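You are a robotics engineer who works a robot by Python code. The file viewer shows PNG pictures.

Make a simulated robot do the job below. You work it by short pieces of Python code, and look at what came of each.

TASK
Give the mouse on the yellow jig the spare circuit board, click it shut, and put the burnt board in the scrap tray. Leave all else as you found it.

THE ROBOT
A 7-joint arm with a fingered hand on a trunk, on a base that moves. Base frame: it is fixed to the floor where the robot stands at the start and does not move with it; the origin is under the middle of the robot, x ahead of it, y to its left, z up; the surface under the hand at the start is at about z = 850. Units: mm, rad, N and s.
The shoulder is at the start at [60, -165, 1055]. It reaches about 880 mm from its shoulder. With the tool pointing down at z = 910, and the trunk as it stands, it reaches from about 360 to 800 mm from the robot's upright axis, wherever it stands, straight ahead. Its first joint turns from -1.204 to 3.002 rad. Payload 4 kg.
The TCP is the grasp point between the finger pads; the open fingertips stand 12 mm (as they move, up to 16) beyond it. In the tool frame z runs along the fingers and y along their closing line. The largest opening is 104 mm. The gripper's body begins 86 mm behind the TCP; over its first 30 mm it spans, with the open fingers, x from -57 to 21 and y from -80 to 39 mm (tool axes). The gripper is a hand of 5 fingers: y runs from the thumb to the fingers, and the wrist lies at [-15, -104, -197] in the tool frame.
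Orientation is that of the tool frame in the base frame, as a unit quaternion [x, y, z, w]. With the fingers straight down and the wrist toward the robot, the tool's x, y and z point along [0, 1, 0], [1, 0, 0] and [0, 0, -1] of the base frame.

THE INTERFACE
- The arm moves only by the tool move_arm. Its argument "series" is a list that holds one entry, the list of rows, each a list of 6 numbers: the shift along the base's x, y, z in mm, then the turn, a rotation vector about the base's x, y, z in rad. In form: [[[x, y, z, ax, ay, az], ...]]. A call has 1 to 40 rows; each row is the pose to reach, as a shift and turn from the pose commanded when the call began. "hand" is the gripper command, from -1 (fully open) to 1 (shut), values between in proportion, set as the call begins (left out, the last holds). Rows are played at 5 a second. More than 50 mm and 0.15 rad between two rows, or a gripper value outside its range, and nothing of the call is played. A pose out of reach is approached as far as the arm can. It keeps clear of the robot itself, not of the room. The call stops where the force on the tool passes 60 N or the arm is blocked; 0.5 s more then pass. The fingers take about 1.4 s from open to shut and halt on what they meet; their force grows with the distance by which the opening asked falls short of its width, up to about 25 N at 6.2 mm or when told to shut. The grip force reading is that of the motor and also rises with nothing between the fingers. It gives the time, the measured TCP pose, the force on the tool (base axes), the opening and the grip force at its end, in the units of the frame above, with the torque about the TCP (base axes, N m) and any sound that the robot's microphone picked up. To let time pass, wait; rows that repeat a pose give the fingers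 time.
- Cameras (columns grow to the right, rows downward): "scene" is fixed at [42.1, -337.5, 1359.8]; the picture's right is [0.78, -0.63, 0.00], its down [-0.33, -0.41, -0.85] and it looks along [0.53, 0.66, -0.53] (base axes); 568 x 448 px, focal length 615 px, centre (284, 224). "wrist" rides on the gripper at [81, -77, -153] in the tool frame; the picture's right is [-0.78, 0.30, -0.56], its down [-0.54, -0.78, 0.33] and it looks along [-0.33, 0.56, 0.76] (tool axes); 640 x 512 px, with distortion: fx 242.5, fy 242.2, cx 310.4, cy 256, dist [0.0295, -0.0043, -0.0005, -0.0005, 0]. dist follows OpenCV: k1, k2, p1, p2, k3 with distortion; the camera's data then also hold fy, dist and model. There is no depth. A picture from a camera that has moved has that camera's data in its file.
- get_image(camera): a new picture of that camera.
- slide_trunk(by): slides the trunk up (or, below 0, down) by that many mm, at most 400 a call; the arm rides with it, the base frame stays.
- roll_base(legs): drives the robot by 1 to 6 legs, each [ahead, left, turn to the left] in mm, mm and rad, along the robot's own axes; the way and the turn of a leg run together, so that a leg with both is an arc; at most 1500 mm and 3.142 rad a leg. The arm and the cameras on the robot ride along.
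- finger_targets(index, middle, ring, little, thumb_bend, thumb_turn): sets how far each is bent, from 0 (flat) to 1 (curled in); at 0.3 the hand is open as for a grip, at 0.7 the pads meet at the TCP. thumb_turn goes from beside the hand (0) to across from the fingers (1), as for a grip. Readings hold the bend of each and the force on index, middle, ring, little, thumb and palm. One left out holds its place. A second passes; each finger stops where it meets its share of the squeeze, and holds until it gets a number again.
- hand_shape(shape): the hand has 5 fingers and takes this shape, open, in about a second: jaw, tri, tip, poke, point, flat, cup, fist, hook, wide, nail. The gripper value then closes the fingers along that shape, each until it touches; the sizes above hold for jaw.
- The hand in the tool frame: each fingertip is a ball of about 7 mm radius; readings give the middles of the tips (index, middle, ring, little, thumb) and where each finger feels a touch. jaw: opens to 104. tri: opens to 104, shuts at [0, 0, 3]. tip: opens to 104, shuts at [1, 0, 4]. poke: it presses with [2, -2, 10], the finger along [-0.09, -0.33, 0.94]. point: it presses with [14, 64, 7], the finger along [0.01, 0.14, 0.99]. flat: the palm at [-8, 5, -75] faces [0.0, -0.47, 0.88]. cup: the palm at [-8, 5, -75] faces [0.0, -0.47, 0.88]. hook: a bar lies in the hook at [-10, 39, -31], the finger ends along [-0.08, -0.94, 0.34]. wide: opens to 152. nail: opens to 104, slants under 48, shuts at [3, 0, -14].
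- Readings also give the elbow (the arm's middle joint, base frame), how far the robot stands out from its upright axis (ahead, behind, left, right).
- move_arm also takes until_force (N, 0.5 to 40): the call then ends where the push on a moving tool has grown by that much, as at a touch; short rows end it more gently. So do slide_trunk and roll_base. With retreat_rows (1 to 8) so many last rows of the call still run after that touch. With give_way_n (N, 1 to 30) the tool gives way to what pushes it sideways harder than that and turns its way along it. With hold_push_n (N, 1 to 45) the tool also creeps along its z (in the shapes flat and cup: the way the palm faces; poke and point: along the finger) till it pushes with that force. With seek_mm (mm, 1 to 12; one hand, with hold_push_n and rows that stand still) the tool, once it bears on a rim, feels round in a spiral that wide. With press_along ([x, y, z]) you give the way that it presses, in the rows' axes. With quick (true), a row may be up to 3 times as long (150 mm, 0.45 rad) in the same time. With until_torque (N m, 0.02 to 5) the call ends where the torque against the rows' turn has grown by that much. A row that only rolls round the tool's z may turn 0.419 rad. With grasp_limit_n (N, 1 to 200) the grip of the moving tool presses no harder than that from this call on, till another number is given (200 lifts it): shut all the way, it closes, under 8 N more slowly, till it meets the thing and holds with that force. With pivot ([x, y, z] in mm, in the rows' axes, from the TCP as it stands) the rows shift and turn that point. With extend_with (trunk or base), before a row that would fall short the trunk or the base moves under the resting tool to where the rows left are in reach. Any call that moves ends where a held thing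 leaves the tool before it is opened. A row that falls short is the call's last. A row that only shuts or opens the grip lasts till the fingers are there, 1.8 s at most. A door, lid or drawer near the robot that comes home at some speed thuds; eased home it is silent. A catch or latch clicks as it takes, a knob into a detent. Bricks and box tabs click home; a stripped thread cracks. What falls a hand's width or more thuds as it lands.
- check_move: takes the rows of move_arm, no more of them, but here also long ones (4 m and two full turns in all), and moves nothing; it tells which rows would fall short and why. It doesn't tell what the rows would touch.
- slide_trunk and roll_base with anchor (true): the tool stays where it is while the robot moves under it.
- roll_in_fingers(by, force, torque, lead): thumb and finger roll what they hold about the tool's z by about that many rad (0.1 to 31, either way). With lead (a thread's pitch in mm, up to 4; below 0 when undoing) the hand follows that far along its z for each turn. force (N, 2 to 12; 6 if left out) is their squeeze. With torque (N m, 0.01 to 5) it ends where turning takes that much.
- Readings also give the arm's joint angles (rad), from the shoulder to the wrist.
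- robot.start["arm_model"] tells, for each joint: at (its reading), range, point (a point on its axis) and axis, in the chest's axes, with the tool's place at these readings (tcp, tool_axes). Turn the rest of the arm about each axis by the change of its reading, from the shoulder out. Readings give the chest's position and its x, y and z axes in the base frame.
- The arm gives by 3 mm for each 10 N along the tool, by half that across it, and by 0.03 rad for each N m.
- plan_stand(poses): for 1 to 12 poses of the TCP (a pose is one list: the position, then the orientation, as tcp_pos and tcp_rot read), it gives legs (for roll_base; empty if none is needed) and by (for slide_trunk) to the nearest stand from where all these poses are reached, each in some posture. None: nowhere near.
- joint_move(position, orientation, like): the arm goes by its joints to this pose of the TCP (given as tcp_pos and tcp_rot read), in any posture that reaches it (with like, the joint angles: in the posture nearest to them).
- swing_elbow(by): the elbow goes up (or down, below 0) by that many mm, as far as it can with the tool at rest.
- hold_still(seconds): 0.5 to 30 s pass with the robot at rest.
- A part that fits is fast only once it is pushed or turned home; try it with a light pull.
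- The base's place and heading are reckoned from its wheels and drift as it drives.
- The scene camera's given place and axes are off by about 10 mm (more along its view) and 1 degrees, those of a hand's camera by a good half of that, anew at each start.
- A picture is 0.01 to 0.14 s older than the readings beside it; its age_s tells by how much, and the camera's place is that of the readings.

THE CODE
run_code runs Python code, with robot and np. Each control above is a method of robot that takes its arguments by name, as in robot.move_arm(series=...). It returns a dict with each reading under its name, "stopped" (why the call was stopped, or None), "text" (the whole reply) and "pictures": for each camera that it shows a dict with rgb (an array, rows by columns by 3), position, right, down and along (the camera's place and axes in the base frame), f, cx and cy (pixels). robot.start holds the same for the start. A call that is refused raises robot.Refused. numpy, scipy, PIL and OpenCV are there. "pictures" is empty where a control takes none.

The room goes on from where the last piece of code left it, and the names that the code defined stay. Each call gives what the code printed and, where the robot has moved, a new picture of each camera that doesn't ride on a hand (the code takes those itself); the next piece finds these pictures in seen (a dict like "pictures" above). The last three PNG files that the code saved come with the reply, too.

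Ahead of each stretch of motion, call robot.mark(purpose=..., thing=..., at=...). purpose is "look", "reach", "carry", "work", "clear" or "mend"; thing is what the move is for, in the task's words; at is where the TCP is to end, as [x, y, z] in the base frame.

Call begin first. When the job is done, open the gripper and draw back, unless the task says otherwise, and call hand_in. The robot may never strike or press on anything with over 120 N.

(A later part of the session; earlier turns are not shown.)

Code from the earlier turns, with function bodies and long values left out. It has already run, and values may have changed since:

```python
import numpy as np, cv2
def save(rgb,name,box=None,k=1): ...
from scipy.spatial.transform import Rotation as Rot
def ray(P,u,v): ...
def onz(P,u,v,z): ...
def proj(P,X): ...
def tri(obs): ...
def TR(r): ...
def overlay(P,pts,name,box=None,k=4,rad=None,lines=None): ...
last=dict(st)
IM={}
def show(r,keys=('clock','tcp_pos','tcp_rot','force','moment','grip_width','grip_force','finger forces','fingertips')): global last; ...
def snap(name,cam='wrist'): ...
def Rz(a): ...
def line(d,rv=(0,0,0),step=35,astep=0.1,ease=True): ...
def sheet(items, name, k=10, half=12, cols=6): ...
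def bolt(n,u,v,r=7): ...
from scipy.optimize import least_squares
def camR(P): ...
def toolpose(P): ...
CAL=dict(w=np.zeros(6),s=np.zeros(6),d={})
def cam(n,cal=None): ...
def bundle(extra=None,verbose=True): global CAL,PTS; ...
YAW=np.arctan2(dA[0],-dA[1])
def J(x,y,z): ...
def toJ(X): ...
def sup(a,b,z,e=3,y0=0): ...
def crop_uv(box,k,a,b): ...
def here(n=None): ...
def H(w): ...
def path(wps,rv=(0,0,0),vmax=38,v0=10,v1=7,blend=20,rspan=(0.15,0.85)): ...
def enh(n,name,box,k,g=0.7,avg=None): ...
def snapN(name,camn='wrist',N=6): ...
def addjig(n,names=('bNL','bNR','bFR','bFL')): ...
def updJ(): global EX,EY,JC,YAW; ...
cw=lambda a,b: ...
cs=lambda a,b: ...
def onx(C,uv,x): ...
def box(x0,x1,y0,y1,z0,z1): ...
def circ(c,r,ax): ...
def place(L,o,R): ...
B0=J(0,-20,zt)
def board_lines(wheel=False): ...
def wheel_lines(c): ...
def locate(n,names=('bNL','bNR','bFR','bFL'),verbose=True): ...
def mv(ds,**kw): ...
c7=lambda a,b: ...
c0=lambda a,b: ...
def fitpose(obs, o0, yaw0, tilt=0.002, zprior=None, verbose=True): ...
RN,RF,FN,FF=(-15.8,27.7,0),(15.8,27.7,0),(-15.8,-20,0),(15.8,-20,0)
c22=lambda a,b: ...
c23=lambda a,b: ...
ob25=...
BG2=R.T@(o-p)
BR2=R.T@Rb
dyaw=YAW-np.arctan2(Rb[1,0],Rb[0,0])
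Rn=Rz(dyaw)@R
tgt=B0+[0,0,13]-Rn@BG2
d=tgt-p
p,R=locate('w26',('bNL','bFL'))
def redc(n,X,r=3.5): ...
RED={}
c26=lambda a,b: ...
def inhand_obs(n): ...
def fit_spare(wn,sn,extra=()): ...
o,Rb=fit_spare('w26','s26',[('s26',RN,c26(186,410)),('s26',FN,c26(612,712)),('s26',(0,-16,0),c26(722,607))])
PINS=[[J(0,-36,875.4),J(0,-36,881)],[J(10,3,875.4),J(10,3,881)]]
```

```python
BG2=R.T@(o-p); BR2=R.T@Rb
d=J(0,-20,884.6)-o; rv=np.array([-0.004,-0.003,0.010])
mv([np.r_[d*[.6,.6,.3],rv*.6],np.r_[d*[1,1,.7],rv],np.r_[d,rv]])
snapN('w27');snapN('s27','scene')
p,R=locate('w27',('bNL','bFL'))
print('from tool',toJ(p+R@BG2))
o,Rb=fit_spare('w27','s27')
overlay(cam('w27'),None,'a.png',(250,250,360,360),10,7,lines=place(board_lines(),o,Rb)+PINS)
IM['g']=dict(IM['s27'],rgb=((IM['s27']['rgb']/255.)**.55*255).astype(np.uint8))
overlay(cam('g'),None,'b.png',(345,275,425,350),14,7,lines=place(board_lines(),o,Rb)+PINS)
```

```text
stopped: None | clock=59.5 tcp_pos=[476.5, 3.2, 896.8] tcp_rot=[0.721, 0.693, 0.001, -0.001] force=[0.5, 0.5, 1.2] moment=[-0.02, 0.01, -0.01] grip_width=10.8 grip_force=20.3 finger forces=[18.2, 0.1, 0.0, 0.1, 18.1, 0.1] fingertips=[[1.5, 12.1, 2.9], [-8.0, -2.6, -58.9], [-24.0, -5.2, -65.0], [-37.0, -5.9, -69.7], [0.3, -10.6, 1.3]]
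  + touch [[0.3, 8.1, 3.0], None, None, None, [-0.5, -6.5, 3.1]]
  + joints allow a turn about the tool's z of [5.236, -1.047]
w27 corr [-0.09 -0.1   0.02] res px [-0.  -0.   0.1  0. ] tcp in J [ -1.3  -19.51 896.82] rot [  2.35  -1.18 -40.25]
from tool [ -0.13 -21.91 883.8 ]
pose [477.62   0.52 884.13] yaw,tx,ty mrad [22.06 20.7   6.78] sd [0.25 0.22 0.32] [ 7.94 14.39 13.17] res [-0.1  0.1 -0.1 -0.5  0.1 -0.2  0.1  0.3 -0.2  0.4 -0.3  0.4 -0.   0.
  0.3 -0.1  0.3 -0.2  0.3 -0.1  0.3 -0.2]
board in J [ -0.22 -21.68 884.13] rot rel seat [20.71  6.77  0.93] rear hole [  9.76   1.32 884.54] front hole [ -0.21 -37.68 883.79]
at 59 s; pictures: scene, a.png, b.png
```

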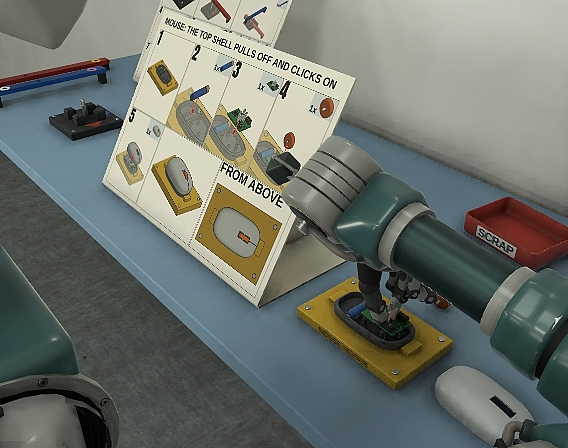

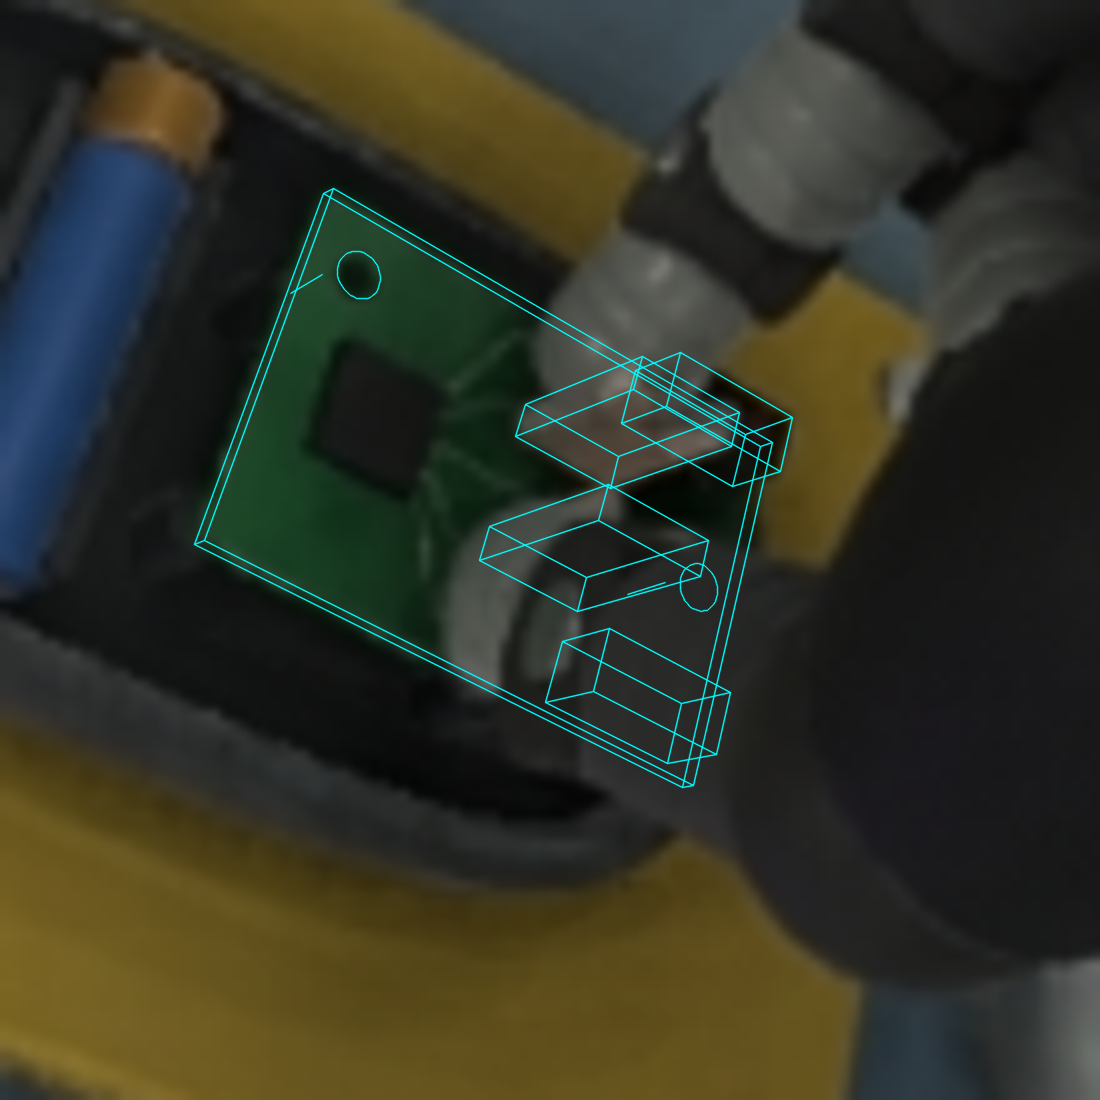

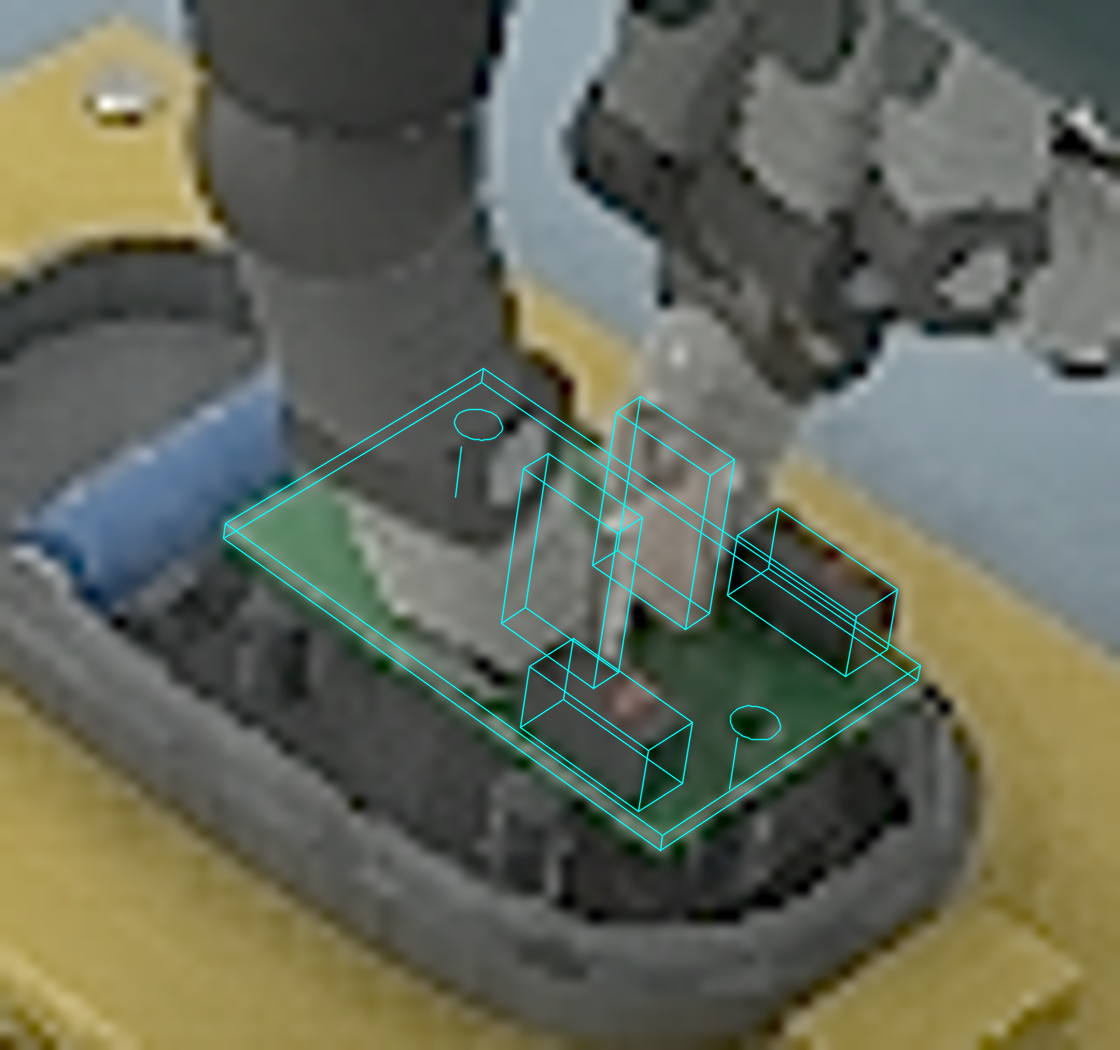

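```python
mv([[0.1,0.8,-0.3],[0.15,1.3,-0.8]])
snapN('w28');snapN('s28','scene')
p,R=locate('w28',('bNL','bFL'))
print('from tool',toJ(p+R@BG2))
o,Rb=fit_spare('w28','s28')
```

```text
stopped: None | clock=60.1 tcp_pos=[477.4, 2.9, 895.8] tcp_rot=[0.721, 0.693, 0.001, -0.001] force=[-0.7, 0.0, -0.1] moment=[0.01, 0.0, 0.0] grip_width=10.8 grip_force=19.9 finger forces=[18.5, 0.0, 0.0, 0.0, 18.2, 0.0] fingertips=[[1.5, 12.1, 2.9], [-8.0, -2.6, -58.9], [-24.0, -5.2, -65.0], [-37.0, -5.9, -69.7], [0.3, -10.6, 1.3]]
  + touch [[-0.2, 7.9, 3.5], None, None, None, [-0.5, -6.1, 2.9]]
  + joints allow a turn about the tool's z of [5.236, -1.047]
w28 corr [-0.21 -0.05 -0.04] res px [-0.  0.  0.  0.] tcp in J [ -0.74 -18.94 895.48] rot [  1.98  -2.74 -40.07]
from tool [  0.46 -21.35 882.47]
pose [478.31   0.95 882.72] yaw,tx,ty mrad [19.98 10.38 12.5 ] sd [0.25 0.22 0.32] [ 8.09 14.22 13.77] res [-0.  -0.  -0.2 -0.3  0.1 -0.1  0.2  0.3 -0.1  0.4 -0.2  0.4 -0.  -0.2
  0.4  0.1 -0.1 -0.2  0.4  0.1 -0.1 -0.2]
board in J [  0.48 -21.27 882.72] rot rel seat [10.37 12.5  -1.14] rear hole [ 10.5    1.72 882.84] front hole [  0.46 -37.27 882.55]
at 60 s; pictures: scene
```

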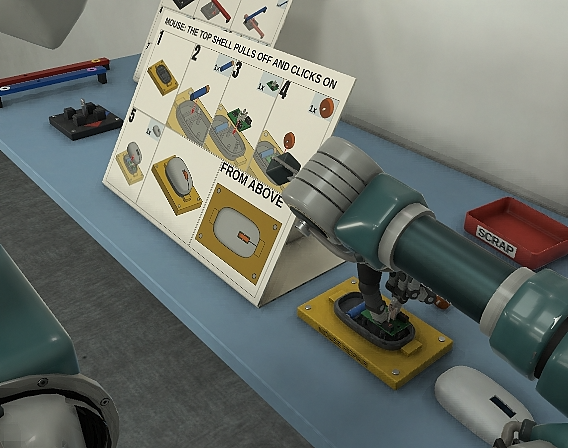

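```python
mv([[-0.4,1.2,0]])
snapN('w29');snapN('s29','scene')
p,R=locate('w29',('bNL','bFL'))
print('from tool',toJ(p+R@BG2))
o,Rb=fit_spare('w29','s29')
```

```text
stopped: None | clock=60.8 tcp_pos=[477.0, 5.7, 896.8] tcp_rot=[0.722, 0.692, 0.001, 0.0] force=[0.5, -0.5, -1.3] moment=[0.0, 0.0, 0.01] grip_width=10.8 grip_force=20.0 finger forces=[18.2, 0.0, 0.0, 0.0, 18.2, 0.1] fingertips=[[1.5, 12.1, 2.9], [-8.0, -2.6, -58.9], [-24.0, -5.2, -65.0], [-37.0, -5.9, -69.7], [0.3, -10.6, 1.3]]
  + touch [[-0.2, 8.1, 2.6], None, None, None, [-0.4, -5.7, 2.3]]
  + joints allow a turn about the tool's z of [5.236, -1.047]
w29 corr [-0.38 -0.41 -0.02] res px [-0.1  0.   0.1  0.1] tcp in J [ -1.16 -16.99 896.3 ] rot [  2.02  -2.79 -40.22]
from tool [  0.03 -19.4  883.28]
pose [477.9    2.79 883.13] yaw,tx,ty mrad [18.03 17.67  9.72] sd [0.27 0.22 0.34] [ 9.2  14.03 14.14] res [-0.1 -0.  -0.1 -0.3  0.1 -0.1 -0.   0.5 -0.3  0.5 -0.3  0.5 -0.1 -0.
  0.4  0.   0.1 -0.5  0.4  0.   0.1 -0.5]
board in J [  0.11 -19.42 883.13] rot rel seat [17.66  9.75 -3.09] rear hole [ 10.18   3.54 883.44] front hole [  0.06 -35.42 882.84]
at 61 s; pictures: scene
```

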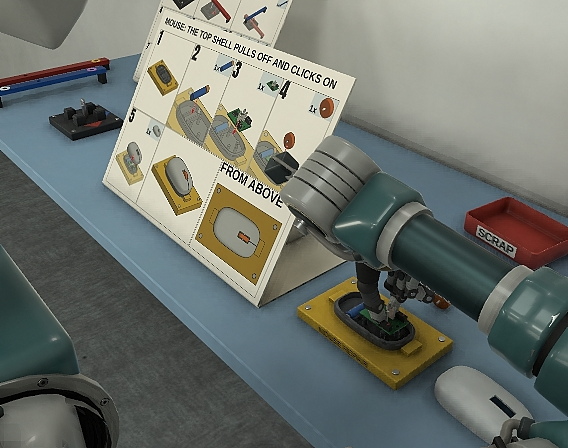

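```python
robot.mark(purpose="work",thing="the spare board",at=(p+[0,0,-6.2]).tolist())
mv([[0,-0.1,-z] for z in (1,2,3,4,5,6,6.7,7.4)],until_force=3.5)
snapN('w30');snapN('s30','scene')
p,R=locate('w30',('bNL','bFL'))
print('from tool',toJ(p+R@BG2))
overlay(cam('w30'),None,'a.png',(250,250,360,360),10,7,lines=place(board_lines(),B0,Rz(YAW)))
IM['g']=dict(IM['s30'],rgb=((IM['s30']['rgb']/255.)**.55*255).astype(np.uint8))
overlay(cam('g'),None,'b.png',(345,275,425,350),14,7,lines=place(board_lines(),B0,Rz(YAW)))
enh('w30','c.png',(250,250,360,360),10,g=.55)
```

```text
stopped: None | clock=62.6 tcp_pos=[476.5, 4.8, 889.6] tcp_rot=[0.721, 0.693, 0.002, 0.0] force=[-1.5, 0.0, 2.2] moment=[0.0, -0.07, 0.01] grip_width=10.6 grip_force=19.8 finger forces=[18.5, 0.1, 0.0, 0.0, 18.6, 0.1] fingertips=[[1.5, 12.1, 2.9], [-8.0, -2.6, -58.9], [-24.9, -3.6, -66.1], [-37.0, -5.9, -69.7], [0.1, -11.4, 3.2]]
  + touch [[1.5, 8.2, 3.1], None, None, None, [0.8, -7.0, 3.6]]
  + joints allow a turn about the tool's z of [5.236, -1.047]
w30 corr [ 0.38  0.06 -0.04] res px [-0.1 -0.1  0.1  0.1] tcp in J [ -0.82 -17.26 889.76] rot [  1.92  -4.75 -38.3 ]
from tool [  0.4  -19.67 876.74]
at 63 s; pictures: scene, a.png, b.png, c.png
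```

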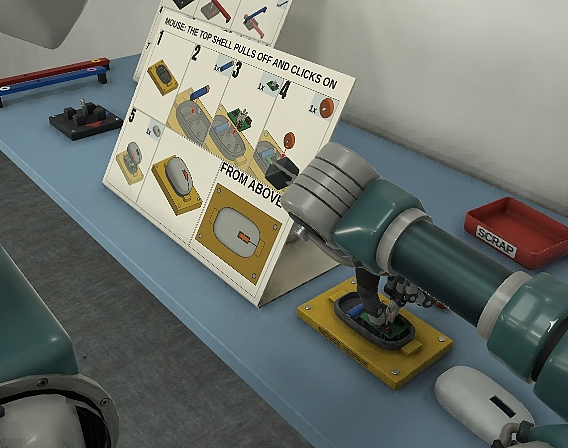

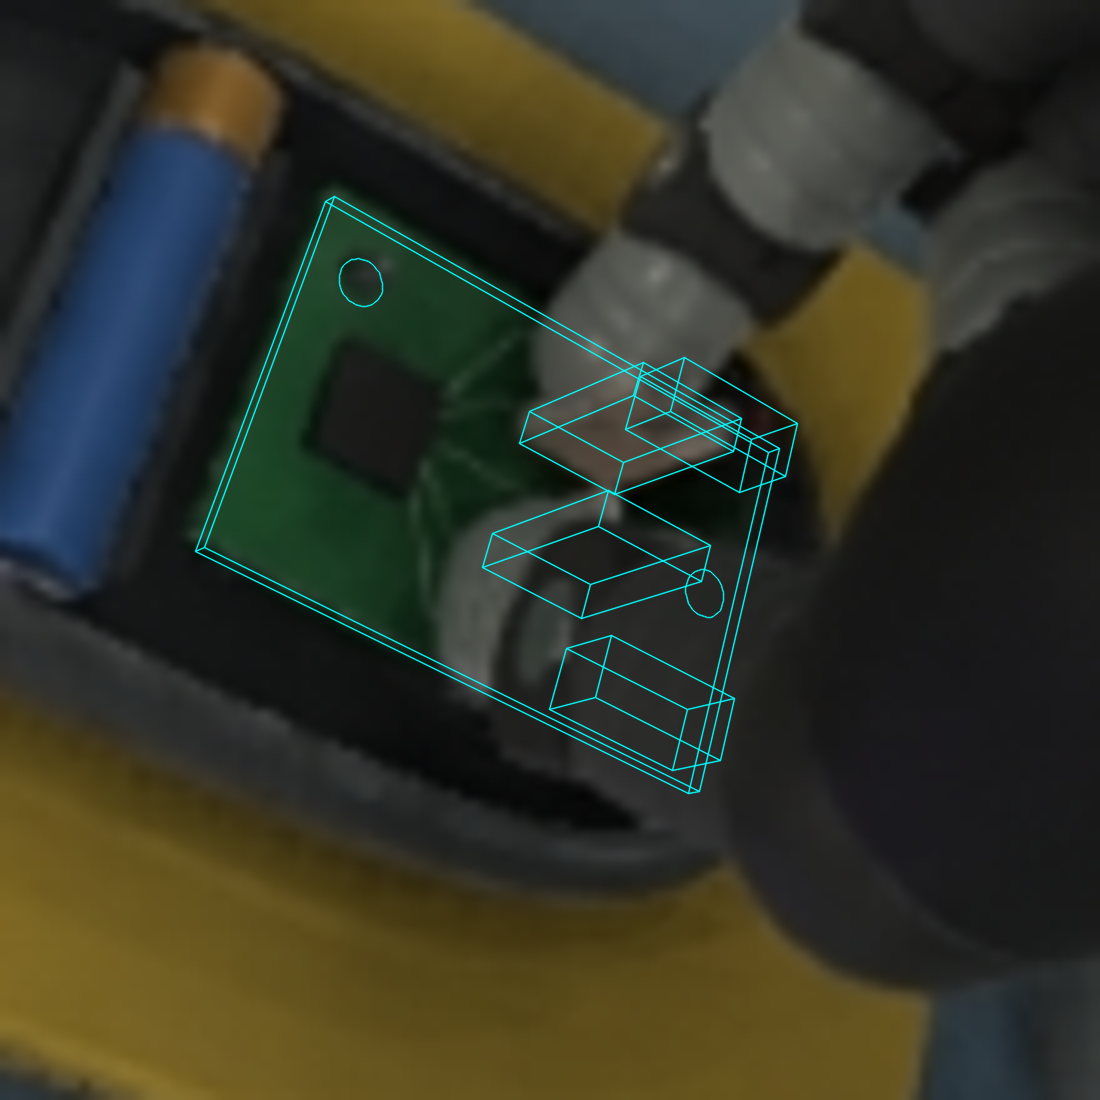

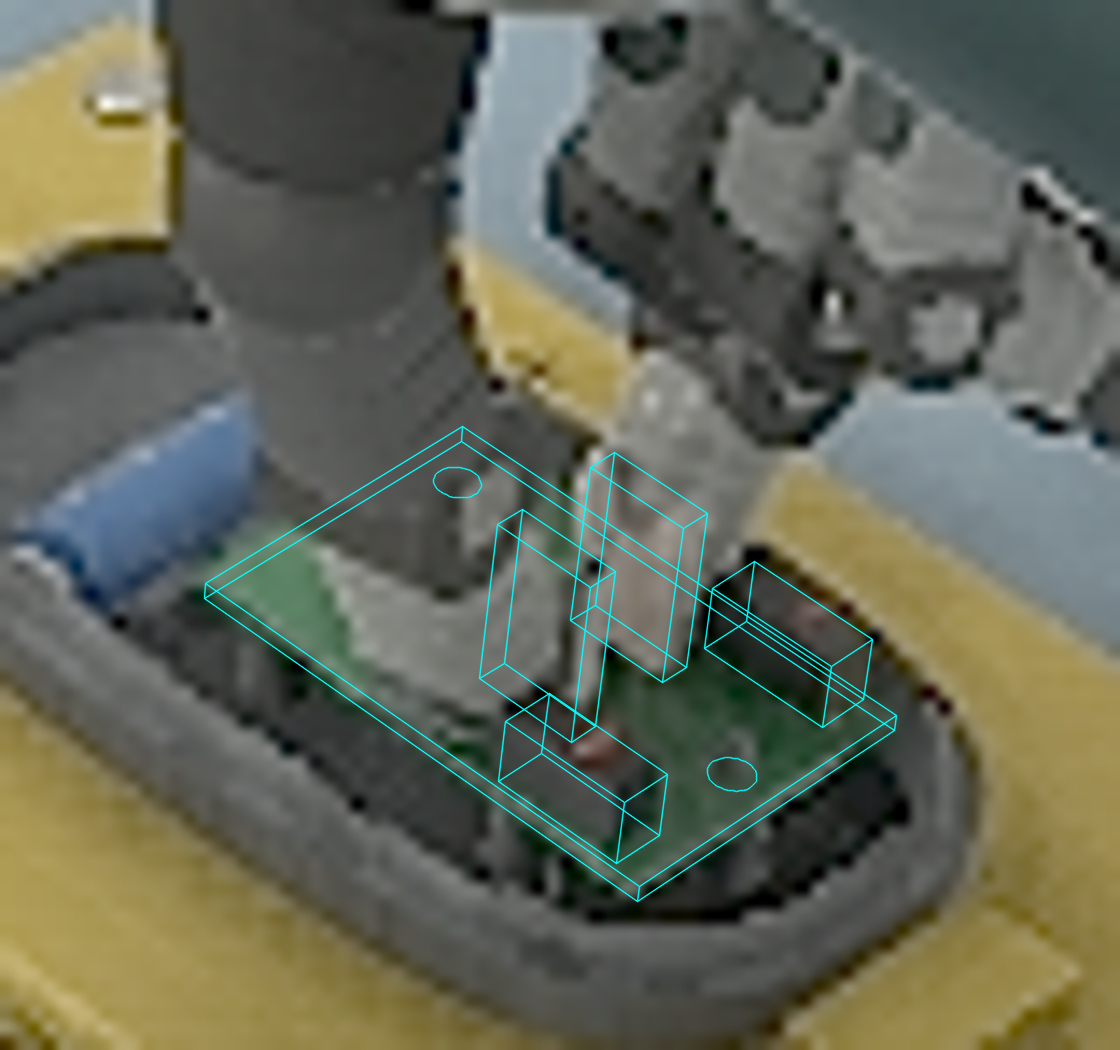

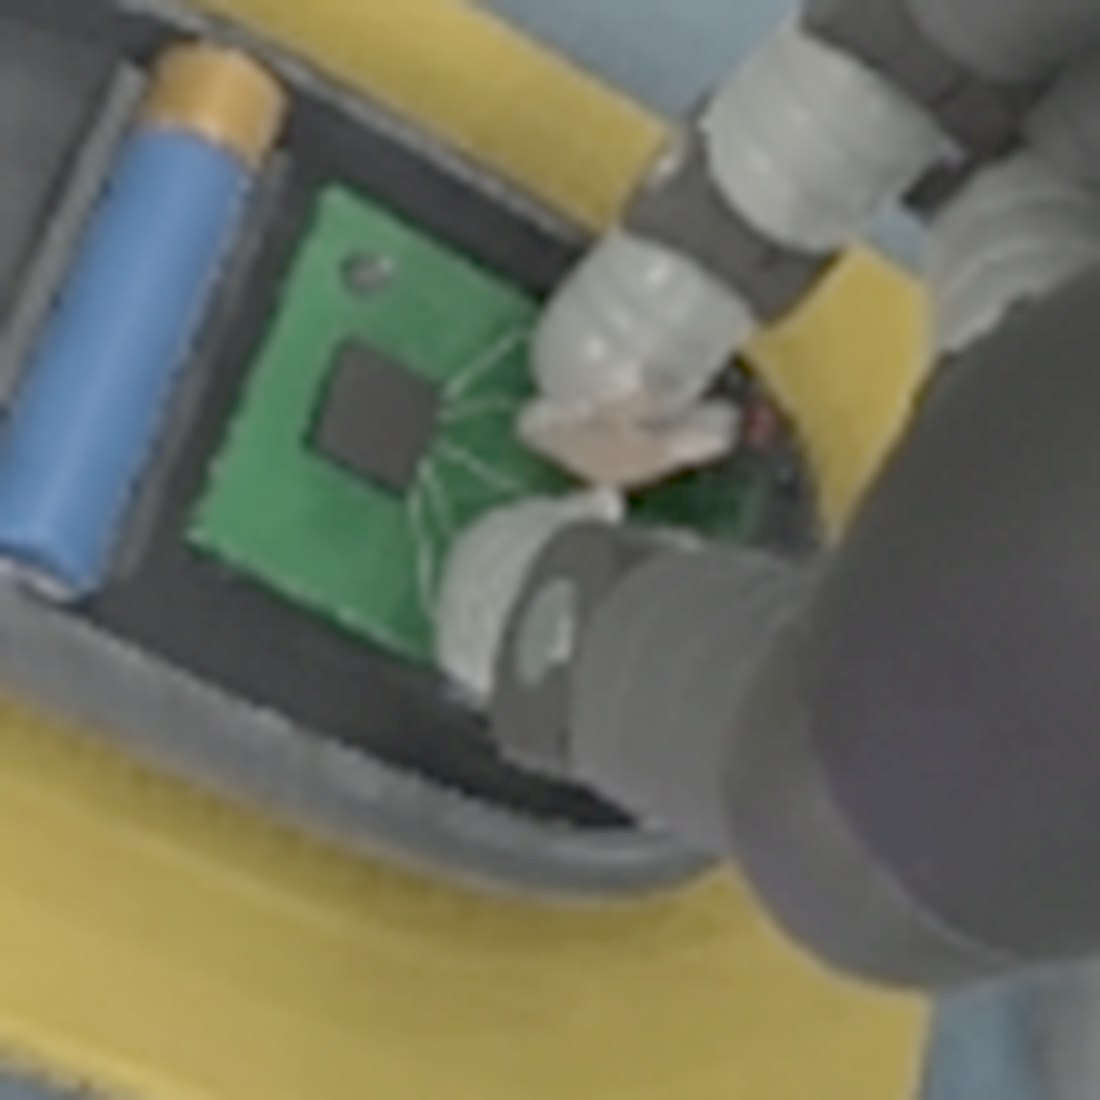

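```python
mv([[-0.1,0,-0.6],[-0.2,0,-1.2],[-0.2,0,-1.8]],until_force=5)
snapN('w31')
p,R=locate('w31',('bNL','bFL'))
print('from tool',toJ(p+R@BG2))
enh('w31','c.png',(250,250,360,360),10,g=.55)
# wheel pose from the earlier pictures
enh('w21','a.png',(45,330,140,400),11)
enh('s22','b.png',(425,283,457,315),25)
```

```text
stopped: None | clock=63.3 tcp_pos=[476.6, 4.7, 889.3] tcp_rot=[0.721, 0.693, 0.002, 0.0] force=[-1.0, 0.3, 5.5] moment=[-0.01, 0.01, 0.02] grip_width=10.6 grip_force=20.1 finger forces=[18.6, 0.1, 0.0, 0.1, 20.0, 0.1] fingertips=[[1.5, 12.1, 2.9], [-8.0, -2.6, -58.9], [-24.9, -3.6, -66.1], [-37.0, -5.9, -69.7], [0.8, -10.4, 2.2]]
  + touch [[1.6, 8.5, 3.2], None, None, None, [1.0, -7.3, 3.3]]
  + joints allow a turn about the tool's z of [5.236, -1.047]
w31 corr [ 0.34 -0.05 -0.03] res px [-0.1 -0.1  0.1  0.1] tcp in J [ -0.74 -17.42 889.43] rot [  2.53  -5.7  -38.02]
from tool [  0.5  -19.82 876.41]
at 63 s; pictures: scene, c.png, a.png, b.png
```

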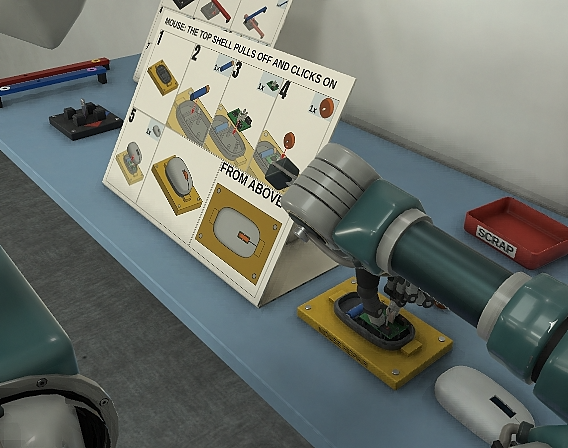

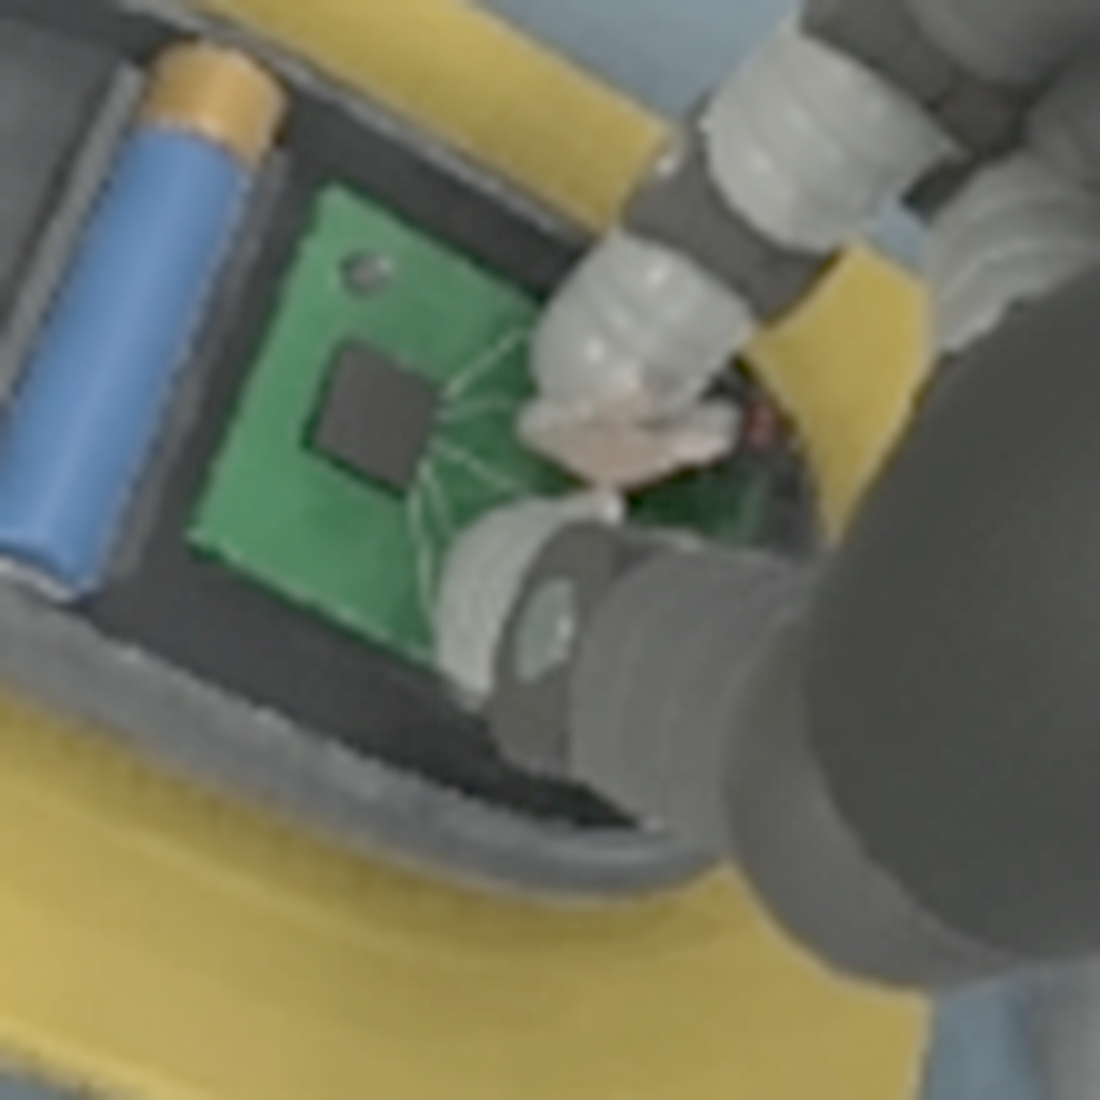

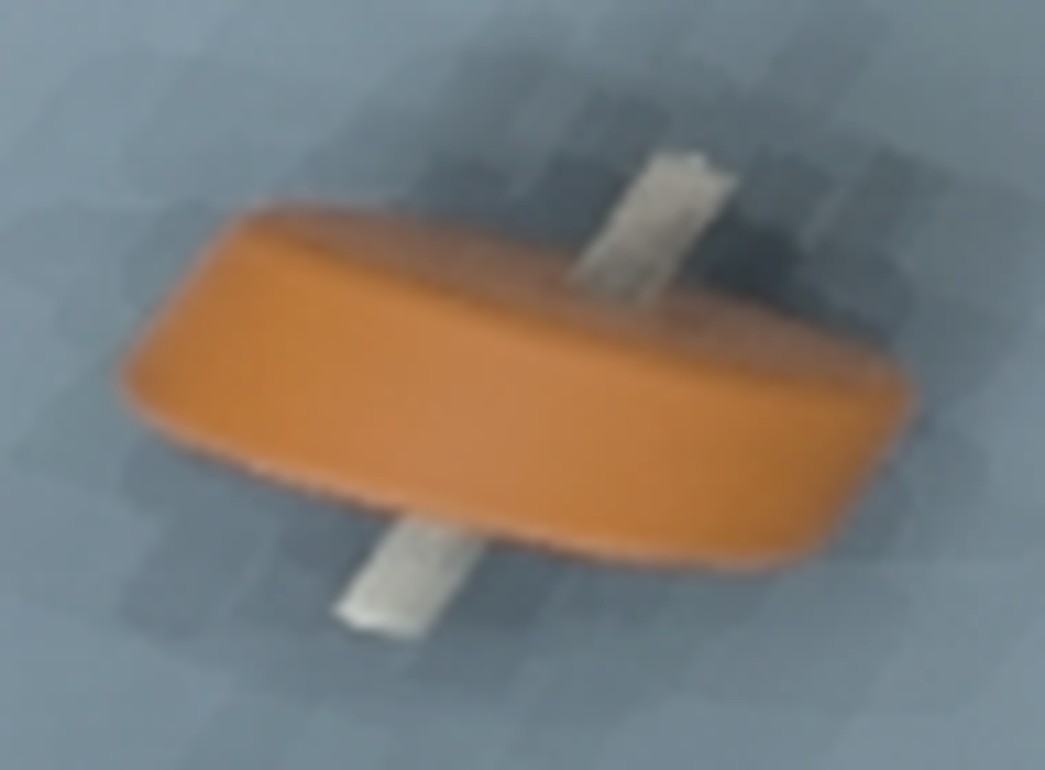

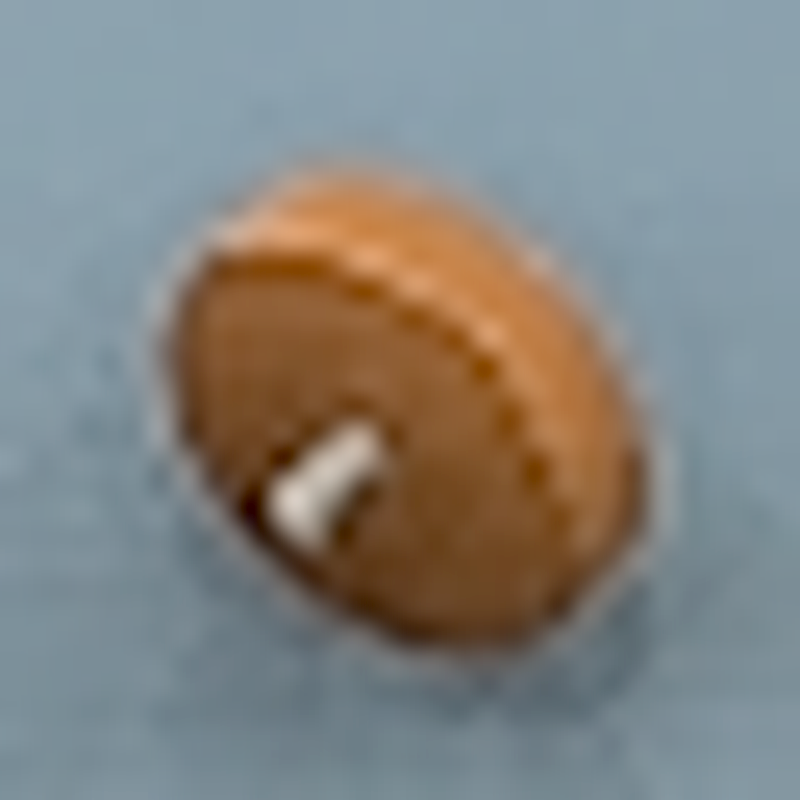

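```python
a21=lambda a,b:crop_uv((45,330),11,a,b); a16=lambda a,b:crop_uv((245,260),11,a,b); a22=lambda a,b:crop_uv((425,283),25,a,b)
An,e=tri([(cam('w21'),*a21(380,622)),(cam('s22'),*a22(297,512)),(cam('w16'),*a16(418,612))]); print(An,e)
Af=onz(cam('w21'),*a21(697,167),An[2]); An2=onz(cam('w21'),*a21(380,622),An[2]); print(Af,An2,np.linalg.norm(Af-An2),np.arctan2(*(Af-An2)[[1,0]]))
wy=np.arctan2(*(Af-An2)[[1,0]]); WC=An+(Af-An2)/2; print(WC)
def wheel_lines(c): return circ((c[0]-3.1,c[1],c[2]),12,'x')+circ((c[0]+3.1,c[1],c[2]),12,'x')+[[(c[0]-9,c[1],c[2]),(c[0]+9,c[1],c[2])]]
robot.mark(purpose="clear",thing="the spare board",at=(p+[0,0,30]).tolist())
mv([[0,0,0.8],[0,0,1.8]],hand=H(30))
tgt=np.array([WC[0],WC[1],884.]); dyaw=wy-(-0.038)
robot.mark(purpose="reach",thing="the scroll wheel",at=[WC[0],WC[1],874.5])
d=tgt-p-[0,0,0.6]
show(robot.move_arm(series=[path([[0,0,30],[d[0]-10,d[1],28],d],rv=(0,0.003,dyaw),blend=22,vmax=30,v1=5)]))
snapN('w32');snapN('s32','scene')
p,R=locate('w32',('bFL','bFR'))
T=last['fingertips']@R.T+p; print(p,T[[0,4]])
overlay(cam('w32'),T[[0,4]],'a.png',(255,255,355,355),10,7,lines=place(wheel_lines((0,0,0)),WC,Rz(wy)))
overlay(cam('s32'),T[[0,4]],'b.png',(345,265,470,350),9,7,lines=place(wheel_lines((0,0,0)),WC,Rz(wy))+place(board_lines(),B0,Rz(YAW)))
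IM['g']=dict(IM['w32'],rgb=((IM['w32']['rgb']/255.)**.6*255).astype(np.uint8)); CAL['d']['g']=CAL['d']['w32']
overlay(cam('g'),None,'c.png',(160,385,300,512),8,lines=place(board_lines(),B0,Rz(YAW))); del CAL['d']['g']
```

```text
[569.41   0.31 859.95] [0.2, 0.2, 0.3]
[586.97   1.99 859.95] [569.2    0.35 859.95] 17.84688100082308 0.09241108918113564
[578.3    1.13 859.95]
stopped: None | clock=65.8 tcp_pos=[476.1, 4.3, 889.6] tcp_rot=[0.721, 0.693, 0.002, 0.0] force=[-0.6, 0.2, 0.0] moment=[0.0, 0.01, 0.0] grip_width=32.1 grip_force=0.0 finger forces=[0.0, 0.1, 0.0, 0.0, 0.0, 0.0] fingertips=[[0.2, 21.5, 4.0], [-8.7, -4.1, -47.1], [-25.2, -7.0, -56.4], [-36.1, -8.2, -61.9], [0.4, -23.7, 3.0]]
  + joints allow a turn about the tool's z of [5.236, -1.047]
stopped: None | clock=67.8 tcp_pos=[577.2, 0.1, 884.1] tcp_rot=[0.673, 0.739, -0.003, -0.001] force=[0.1, 0.7, -0.3] moment=[0.03, 0.02, 0.04] grip_width=31.8 grip_force=0.2 finger forces=[0.0, 0.1, 0.0, 0.0, 0.0, 0.0] fingertips=[[0.2, 21.5, 4.0], [-8.7, -4.1, -47.1], [-25.2, -7.0, -56.4], [-36.1, -8.2, -61.9], [-0.4, -23.8, 3.6]]
  + joints allow a turn about the tool's z of [5.411, -0.698]
w32 corr [-0.2  -0.69  0.24] res px [-0.   0.   0.1  0. ] tcp in J [ 99.44 -24.91 883.78] rot [-3.2   3.43 91.23]
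[577.33  -0.6  883.78] [[598.71   1.55 879.7 ]
 [553.66  -3.18 880.26]]
at 68 s; pictures: scene, a.png, b.png, c.png
```

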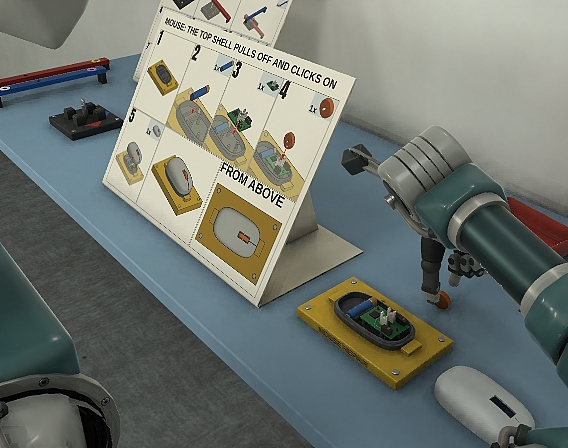

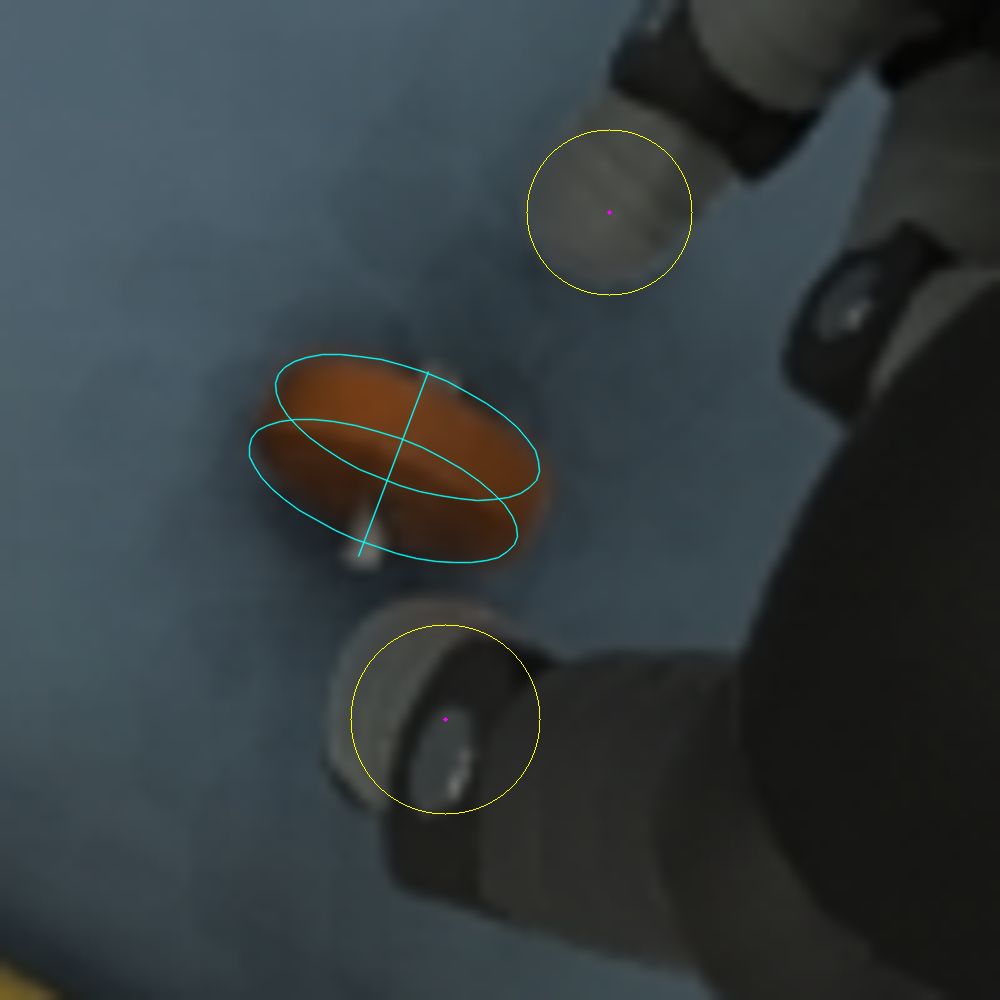

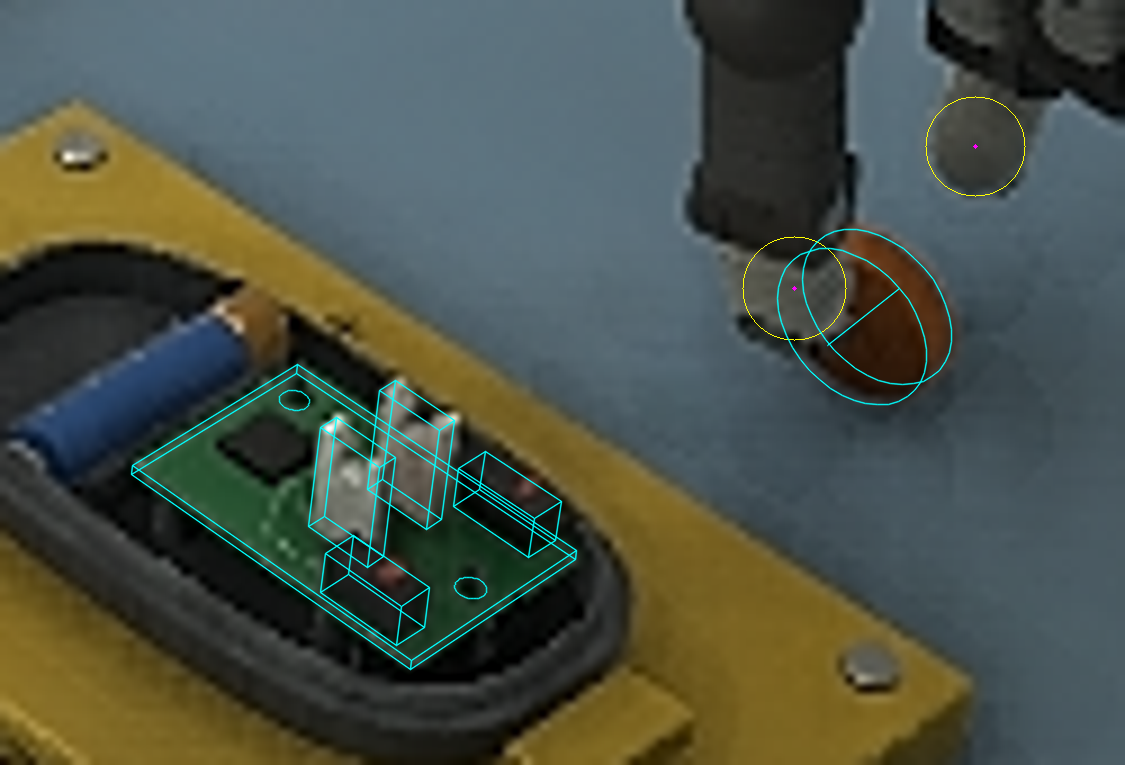

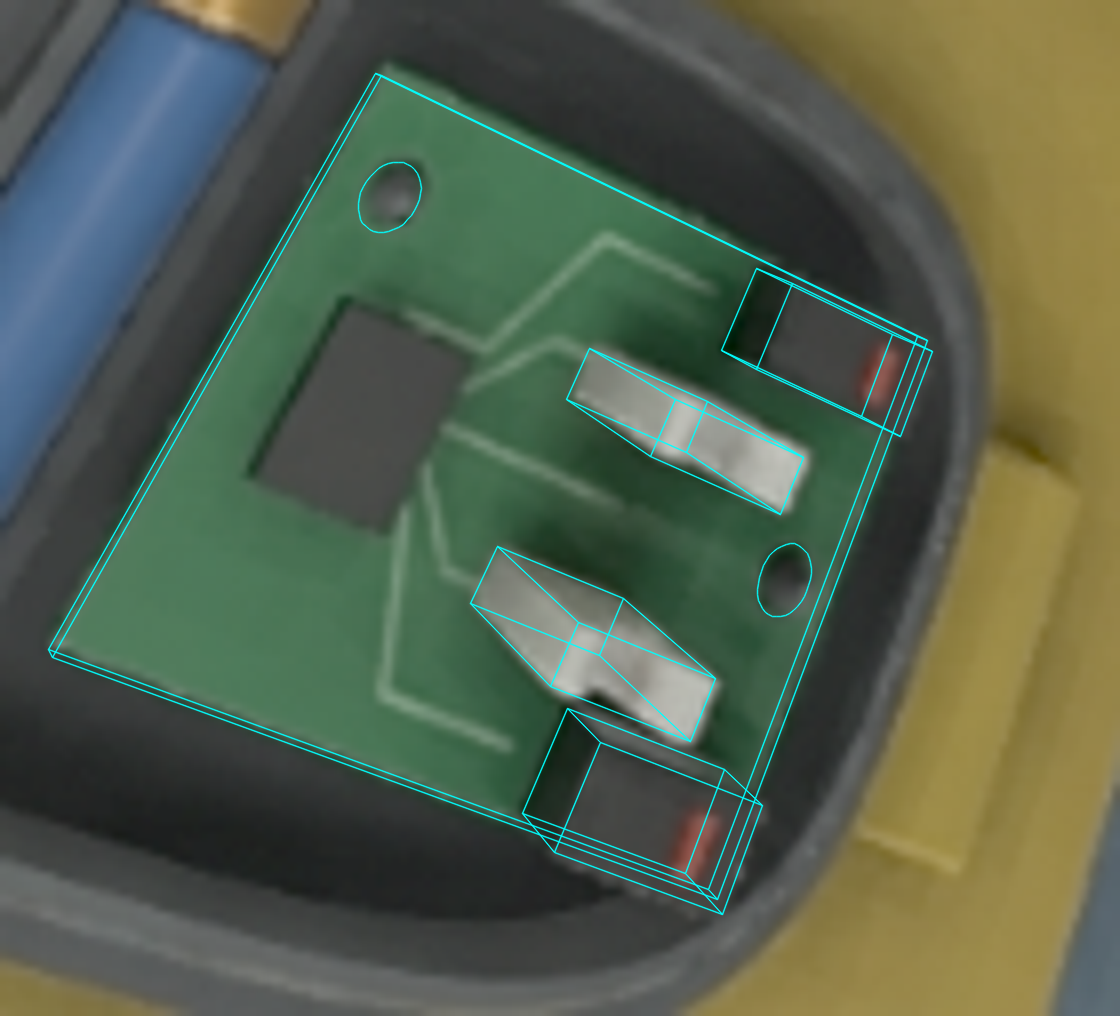

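```python
from scipy.ndimage import map_coordinates
def hull_pts(C,c,Rw,r=12,h=3.1,N=48):
    t=np.linspace(0,2*np.pi,N,endpoint=False)
    M=np.vstack([np.stack([np.full(N,s*h),r*np.cos(t),r*np.sin(t)],1) for s in (-1,1)])
    uv=proj(C,M@Rw.T+c); idx=cv2.convexHull(uv.astype(np.float32),returnPoints=False)[:,0]
    return M[idx],uv[idx]
def orange(n):
    a=IM[n]['rgb'].astype(float); return (a[...,0]-a[...,2])
def wheel_edges(n,c,Rw,r,h,w=3.0):
    C=cam(n); M,uv=hull_pts(C,c,Rw,r,h); cen=uv.mean(0); O=orange(n); out=[]
    for i in range(len(uv)):
        tg=uv[(i+1)%len(uv)]-uv[i-1]; nr=np.array([tg[1],-tg[0]]); nr/=np.linalg.norm(nr)
        if nr@(uv[i]-cen)<0: nr=-nr
        s=np.linspace(-w,w,25); pr=map_coordinates(O,[uv[i,1]+s*nr[1],uv[i,0]+s*nr[0]],order=1)
        hi,lo=pr[:4].mean(),pr[-4:].mean()
        if hi<22 or lo>-3: continue
        k=np.where(pr<(hi+lo)/2)[0][0]
        if k==0: continue
        ss=s[k-1]+(s[k]-s[k-1])*(pr[k-1]-(hi+lo)/2)/(pr[k-1]-pr[k])
        out.append((M[i]/[h,r,r],uv[i]+ss*nr,nr))
    return C,out
def fitwheel(names,c,yaw,r=12,h=3.1,free=True,zp=None):
    x=np.r_[c,yaw,0,r,h]
    RW=lambda x:Rz(x[3])@Rot.from_rotvec([0,x[4],0]).as_matrix()
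    for it in range(4):
        E=[wheel_edges(n,x[:3],RW(x),x[5],x[6]) for n in names]
        def res(y):
            rr=[]
            for C,ed in E:
                if not ed: continue
                M=np.array([e[0] for e in ed])*[y[6],y[5],y[5]]
                rr+=list(((proj(C,M@RW(y).T+y[:3])-np.array([e[1] for e in ed]))*np.array([e[2] for e in ed])).sum(1)/.4)
            rr+=[y[4]/.03,(y[5]-r)/(1 if free else .02),(y[6]-h)/(1 if free else .02)]
            if zp: rr.append((y[2]-zp[0])/zp[1])
            return np.array(rr)
        s=least_squares(res,x,loss='soft_l1',x_scale=[1,1,1,.05,.05,1,1]); x=s.x
    print('wheel',x[:3],'yaw,tilt',x[3:5]*1000,'r,h',x[5:],'n',[len(e) for _,e in E],'rms px',np.sqrt(np.mean(s.fun**2))*.4)
    return x
x=fitwheel(['w16','w32','s22','w21'],WC+[0,0,1],wy)
x=fitwheel(['w16','w32','s22'],x[:3],x[3])
x0=fitwheel(['w7','s7','w9','w11'],J(0,-20,890.3),YAW); print(toJ(x0[:3]))
x=fitwheel(['w16','w32','s22'],x[:3],x[3],r=x[5],h=x[6],free=False,zp=(862,.2))
overlay(cam('w32'),None,'a.png',(255,255,355,355),10,7,lines=place(wheel_lines((0,0,0)),x[:3],Rz(x[3])))
```

```text
wheel [578.06   0.92 861.12] yaw,tilt [  85.57 -123.13] r,h [11.86  3.24] n [44, 48, 50, 46] rms px 0.21552663898089147
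wheel [578.01   0.83 861.11] yaw,tilt [ 67.35 -46.95] r,h [12.17  2.46] n [44, 49, 50] rms px 0.14477928947870577
wheel [468.43   2.92 889.65] yaw,tilt [-723.51    0.  ] r,h [12.   3.1] n [0, 3, 0, 0] rms px 1.105955665022456e-08
[ -9.36 -19.09 889.65]
wheel [577.97   0.84 861.21] yaw,tilt [ 67.08 -47.63] r,h [12.17  2.46] n [44, 49, 50] rms px 0.19564529549055779
at 68 s; pictures: a.png
```

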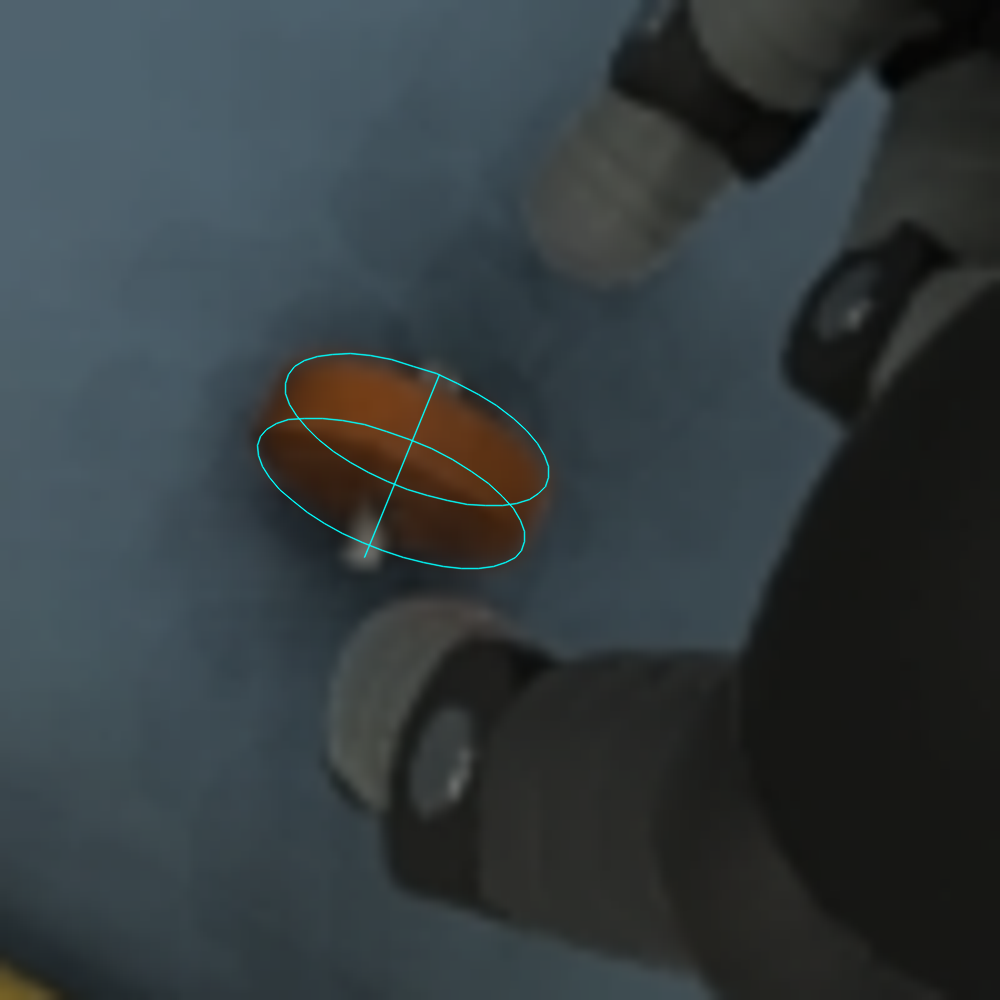

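```python
d=np.array([577.5,0.4,873.7])-p; print(d)
mv([d*0.5,d*.85,d])
snapN('w33')
p,R=locate('w33',('bFL','bFR')); print(p)
```

```text
[  0.17   1.   -10.08]
stopped: None | clock=68.6 tcp_pos=[576.4, 0.6, 871.6] tcp_rot=[0.673, 0.739, -0.002, -0.002] force=[0.4, -0.3, 0.1] moment=[0.02, 0.02, -0.01] grip_width=31.8 grip_force=0.0 finger forces=[0.0, 0.0, 0.0, 0.0, 0.0, 0.1] fingertips=[[0.2, 21.5, 4.0], [-8.7, -4.1, -47.1], [-25.2, -7.0, -56.4], [-36.1, -8.2, -61.9], [-0.4, -23.8, 3.6]]
  + joints allow a turn about the tool's z of [5.411, -0.698]
w33 corr [0.03 0.33 0.3 ] res px [-0.1  0.   0.1 -0. ] tcp in J [ 99.05 -23.2  872.64] rot [-2.76  4.16 91.23]
[576.91   1.1  872.64]
at 69 s; pictures: scene
```

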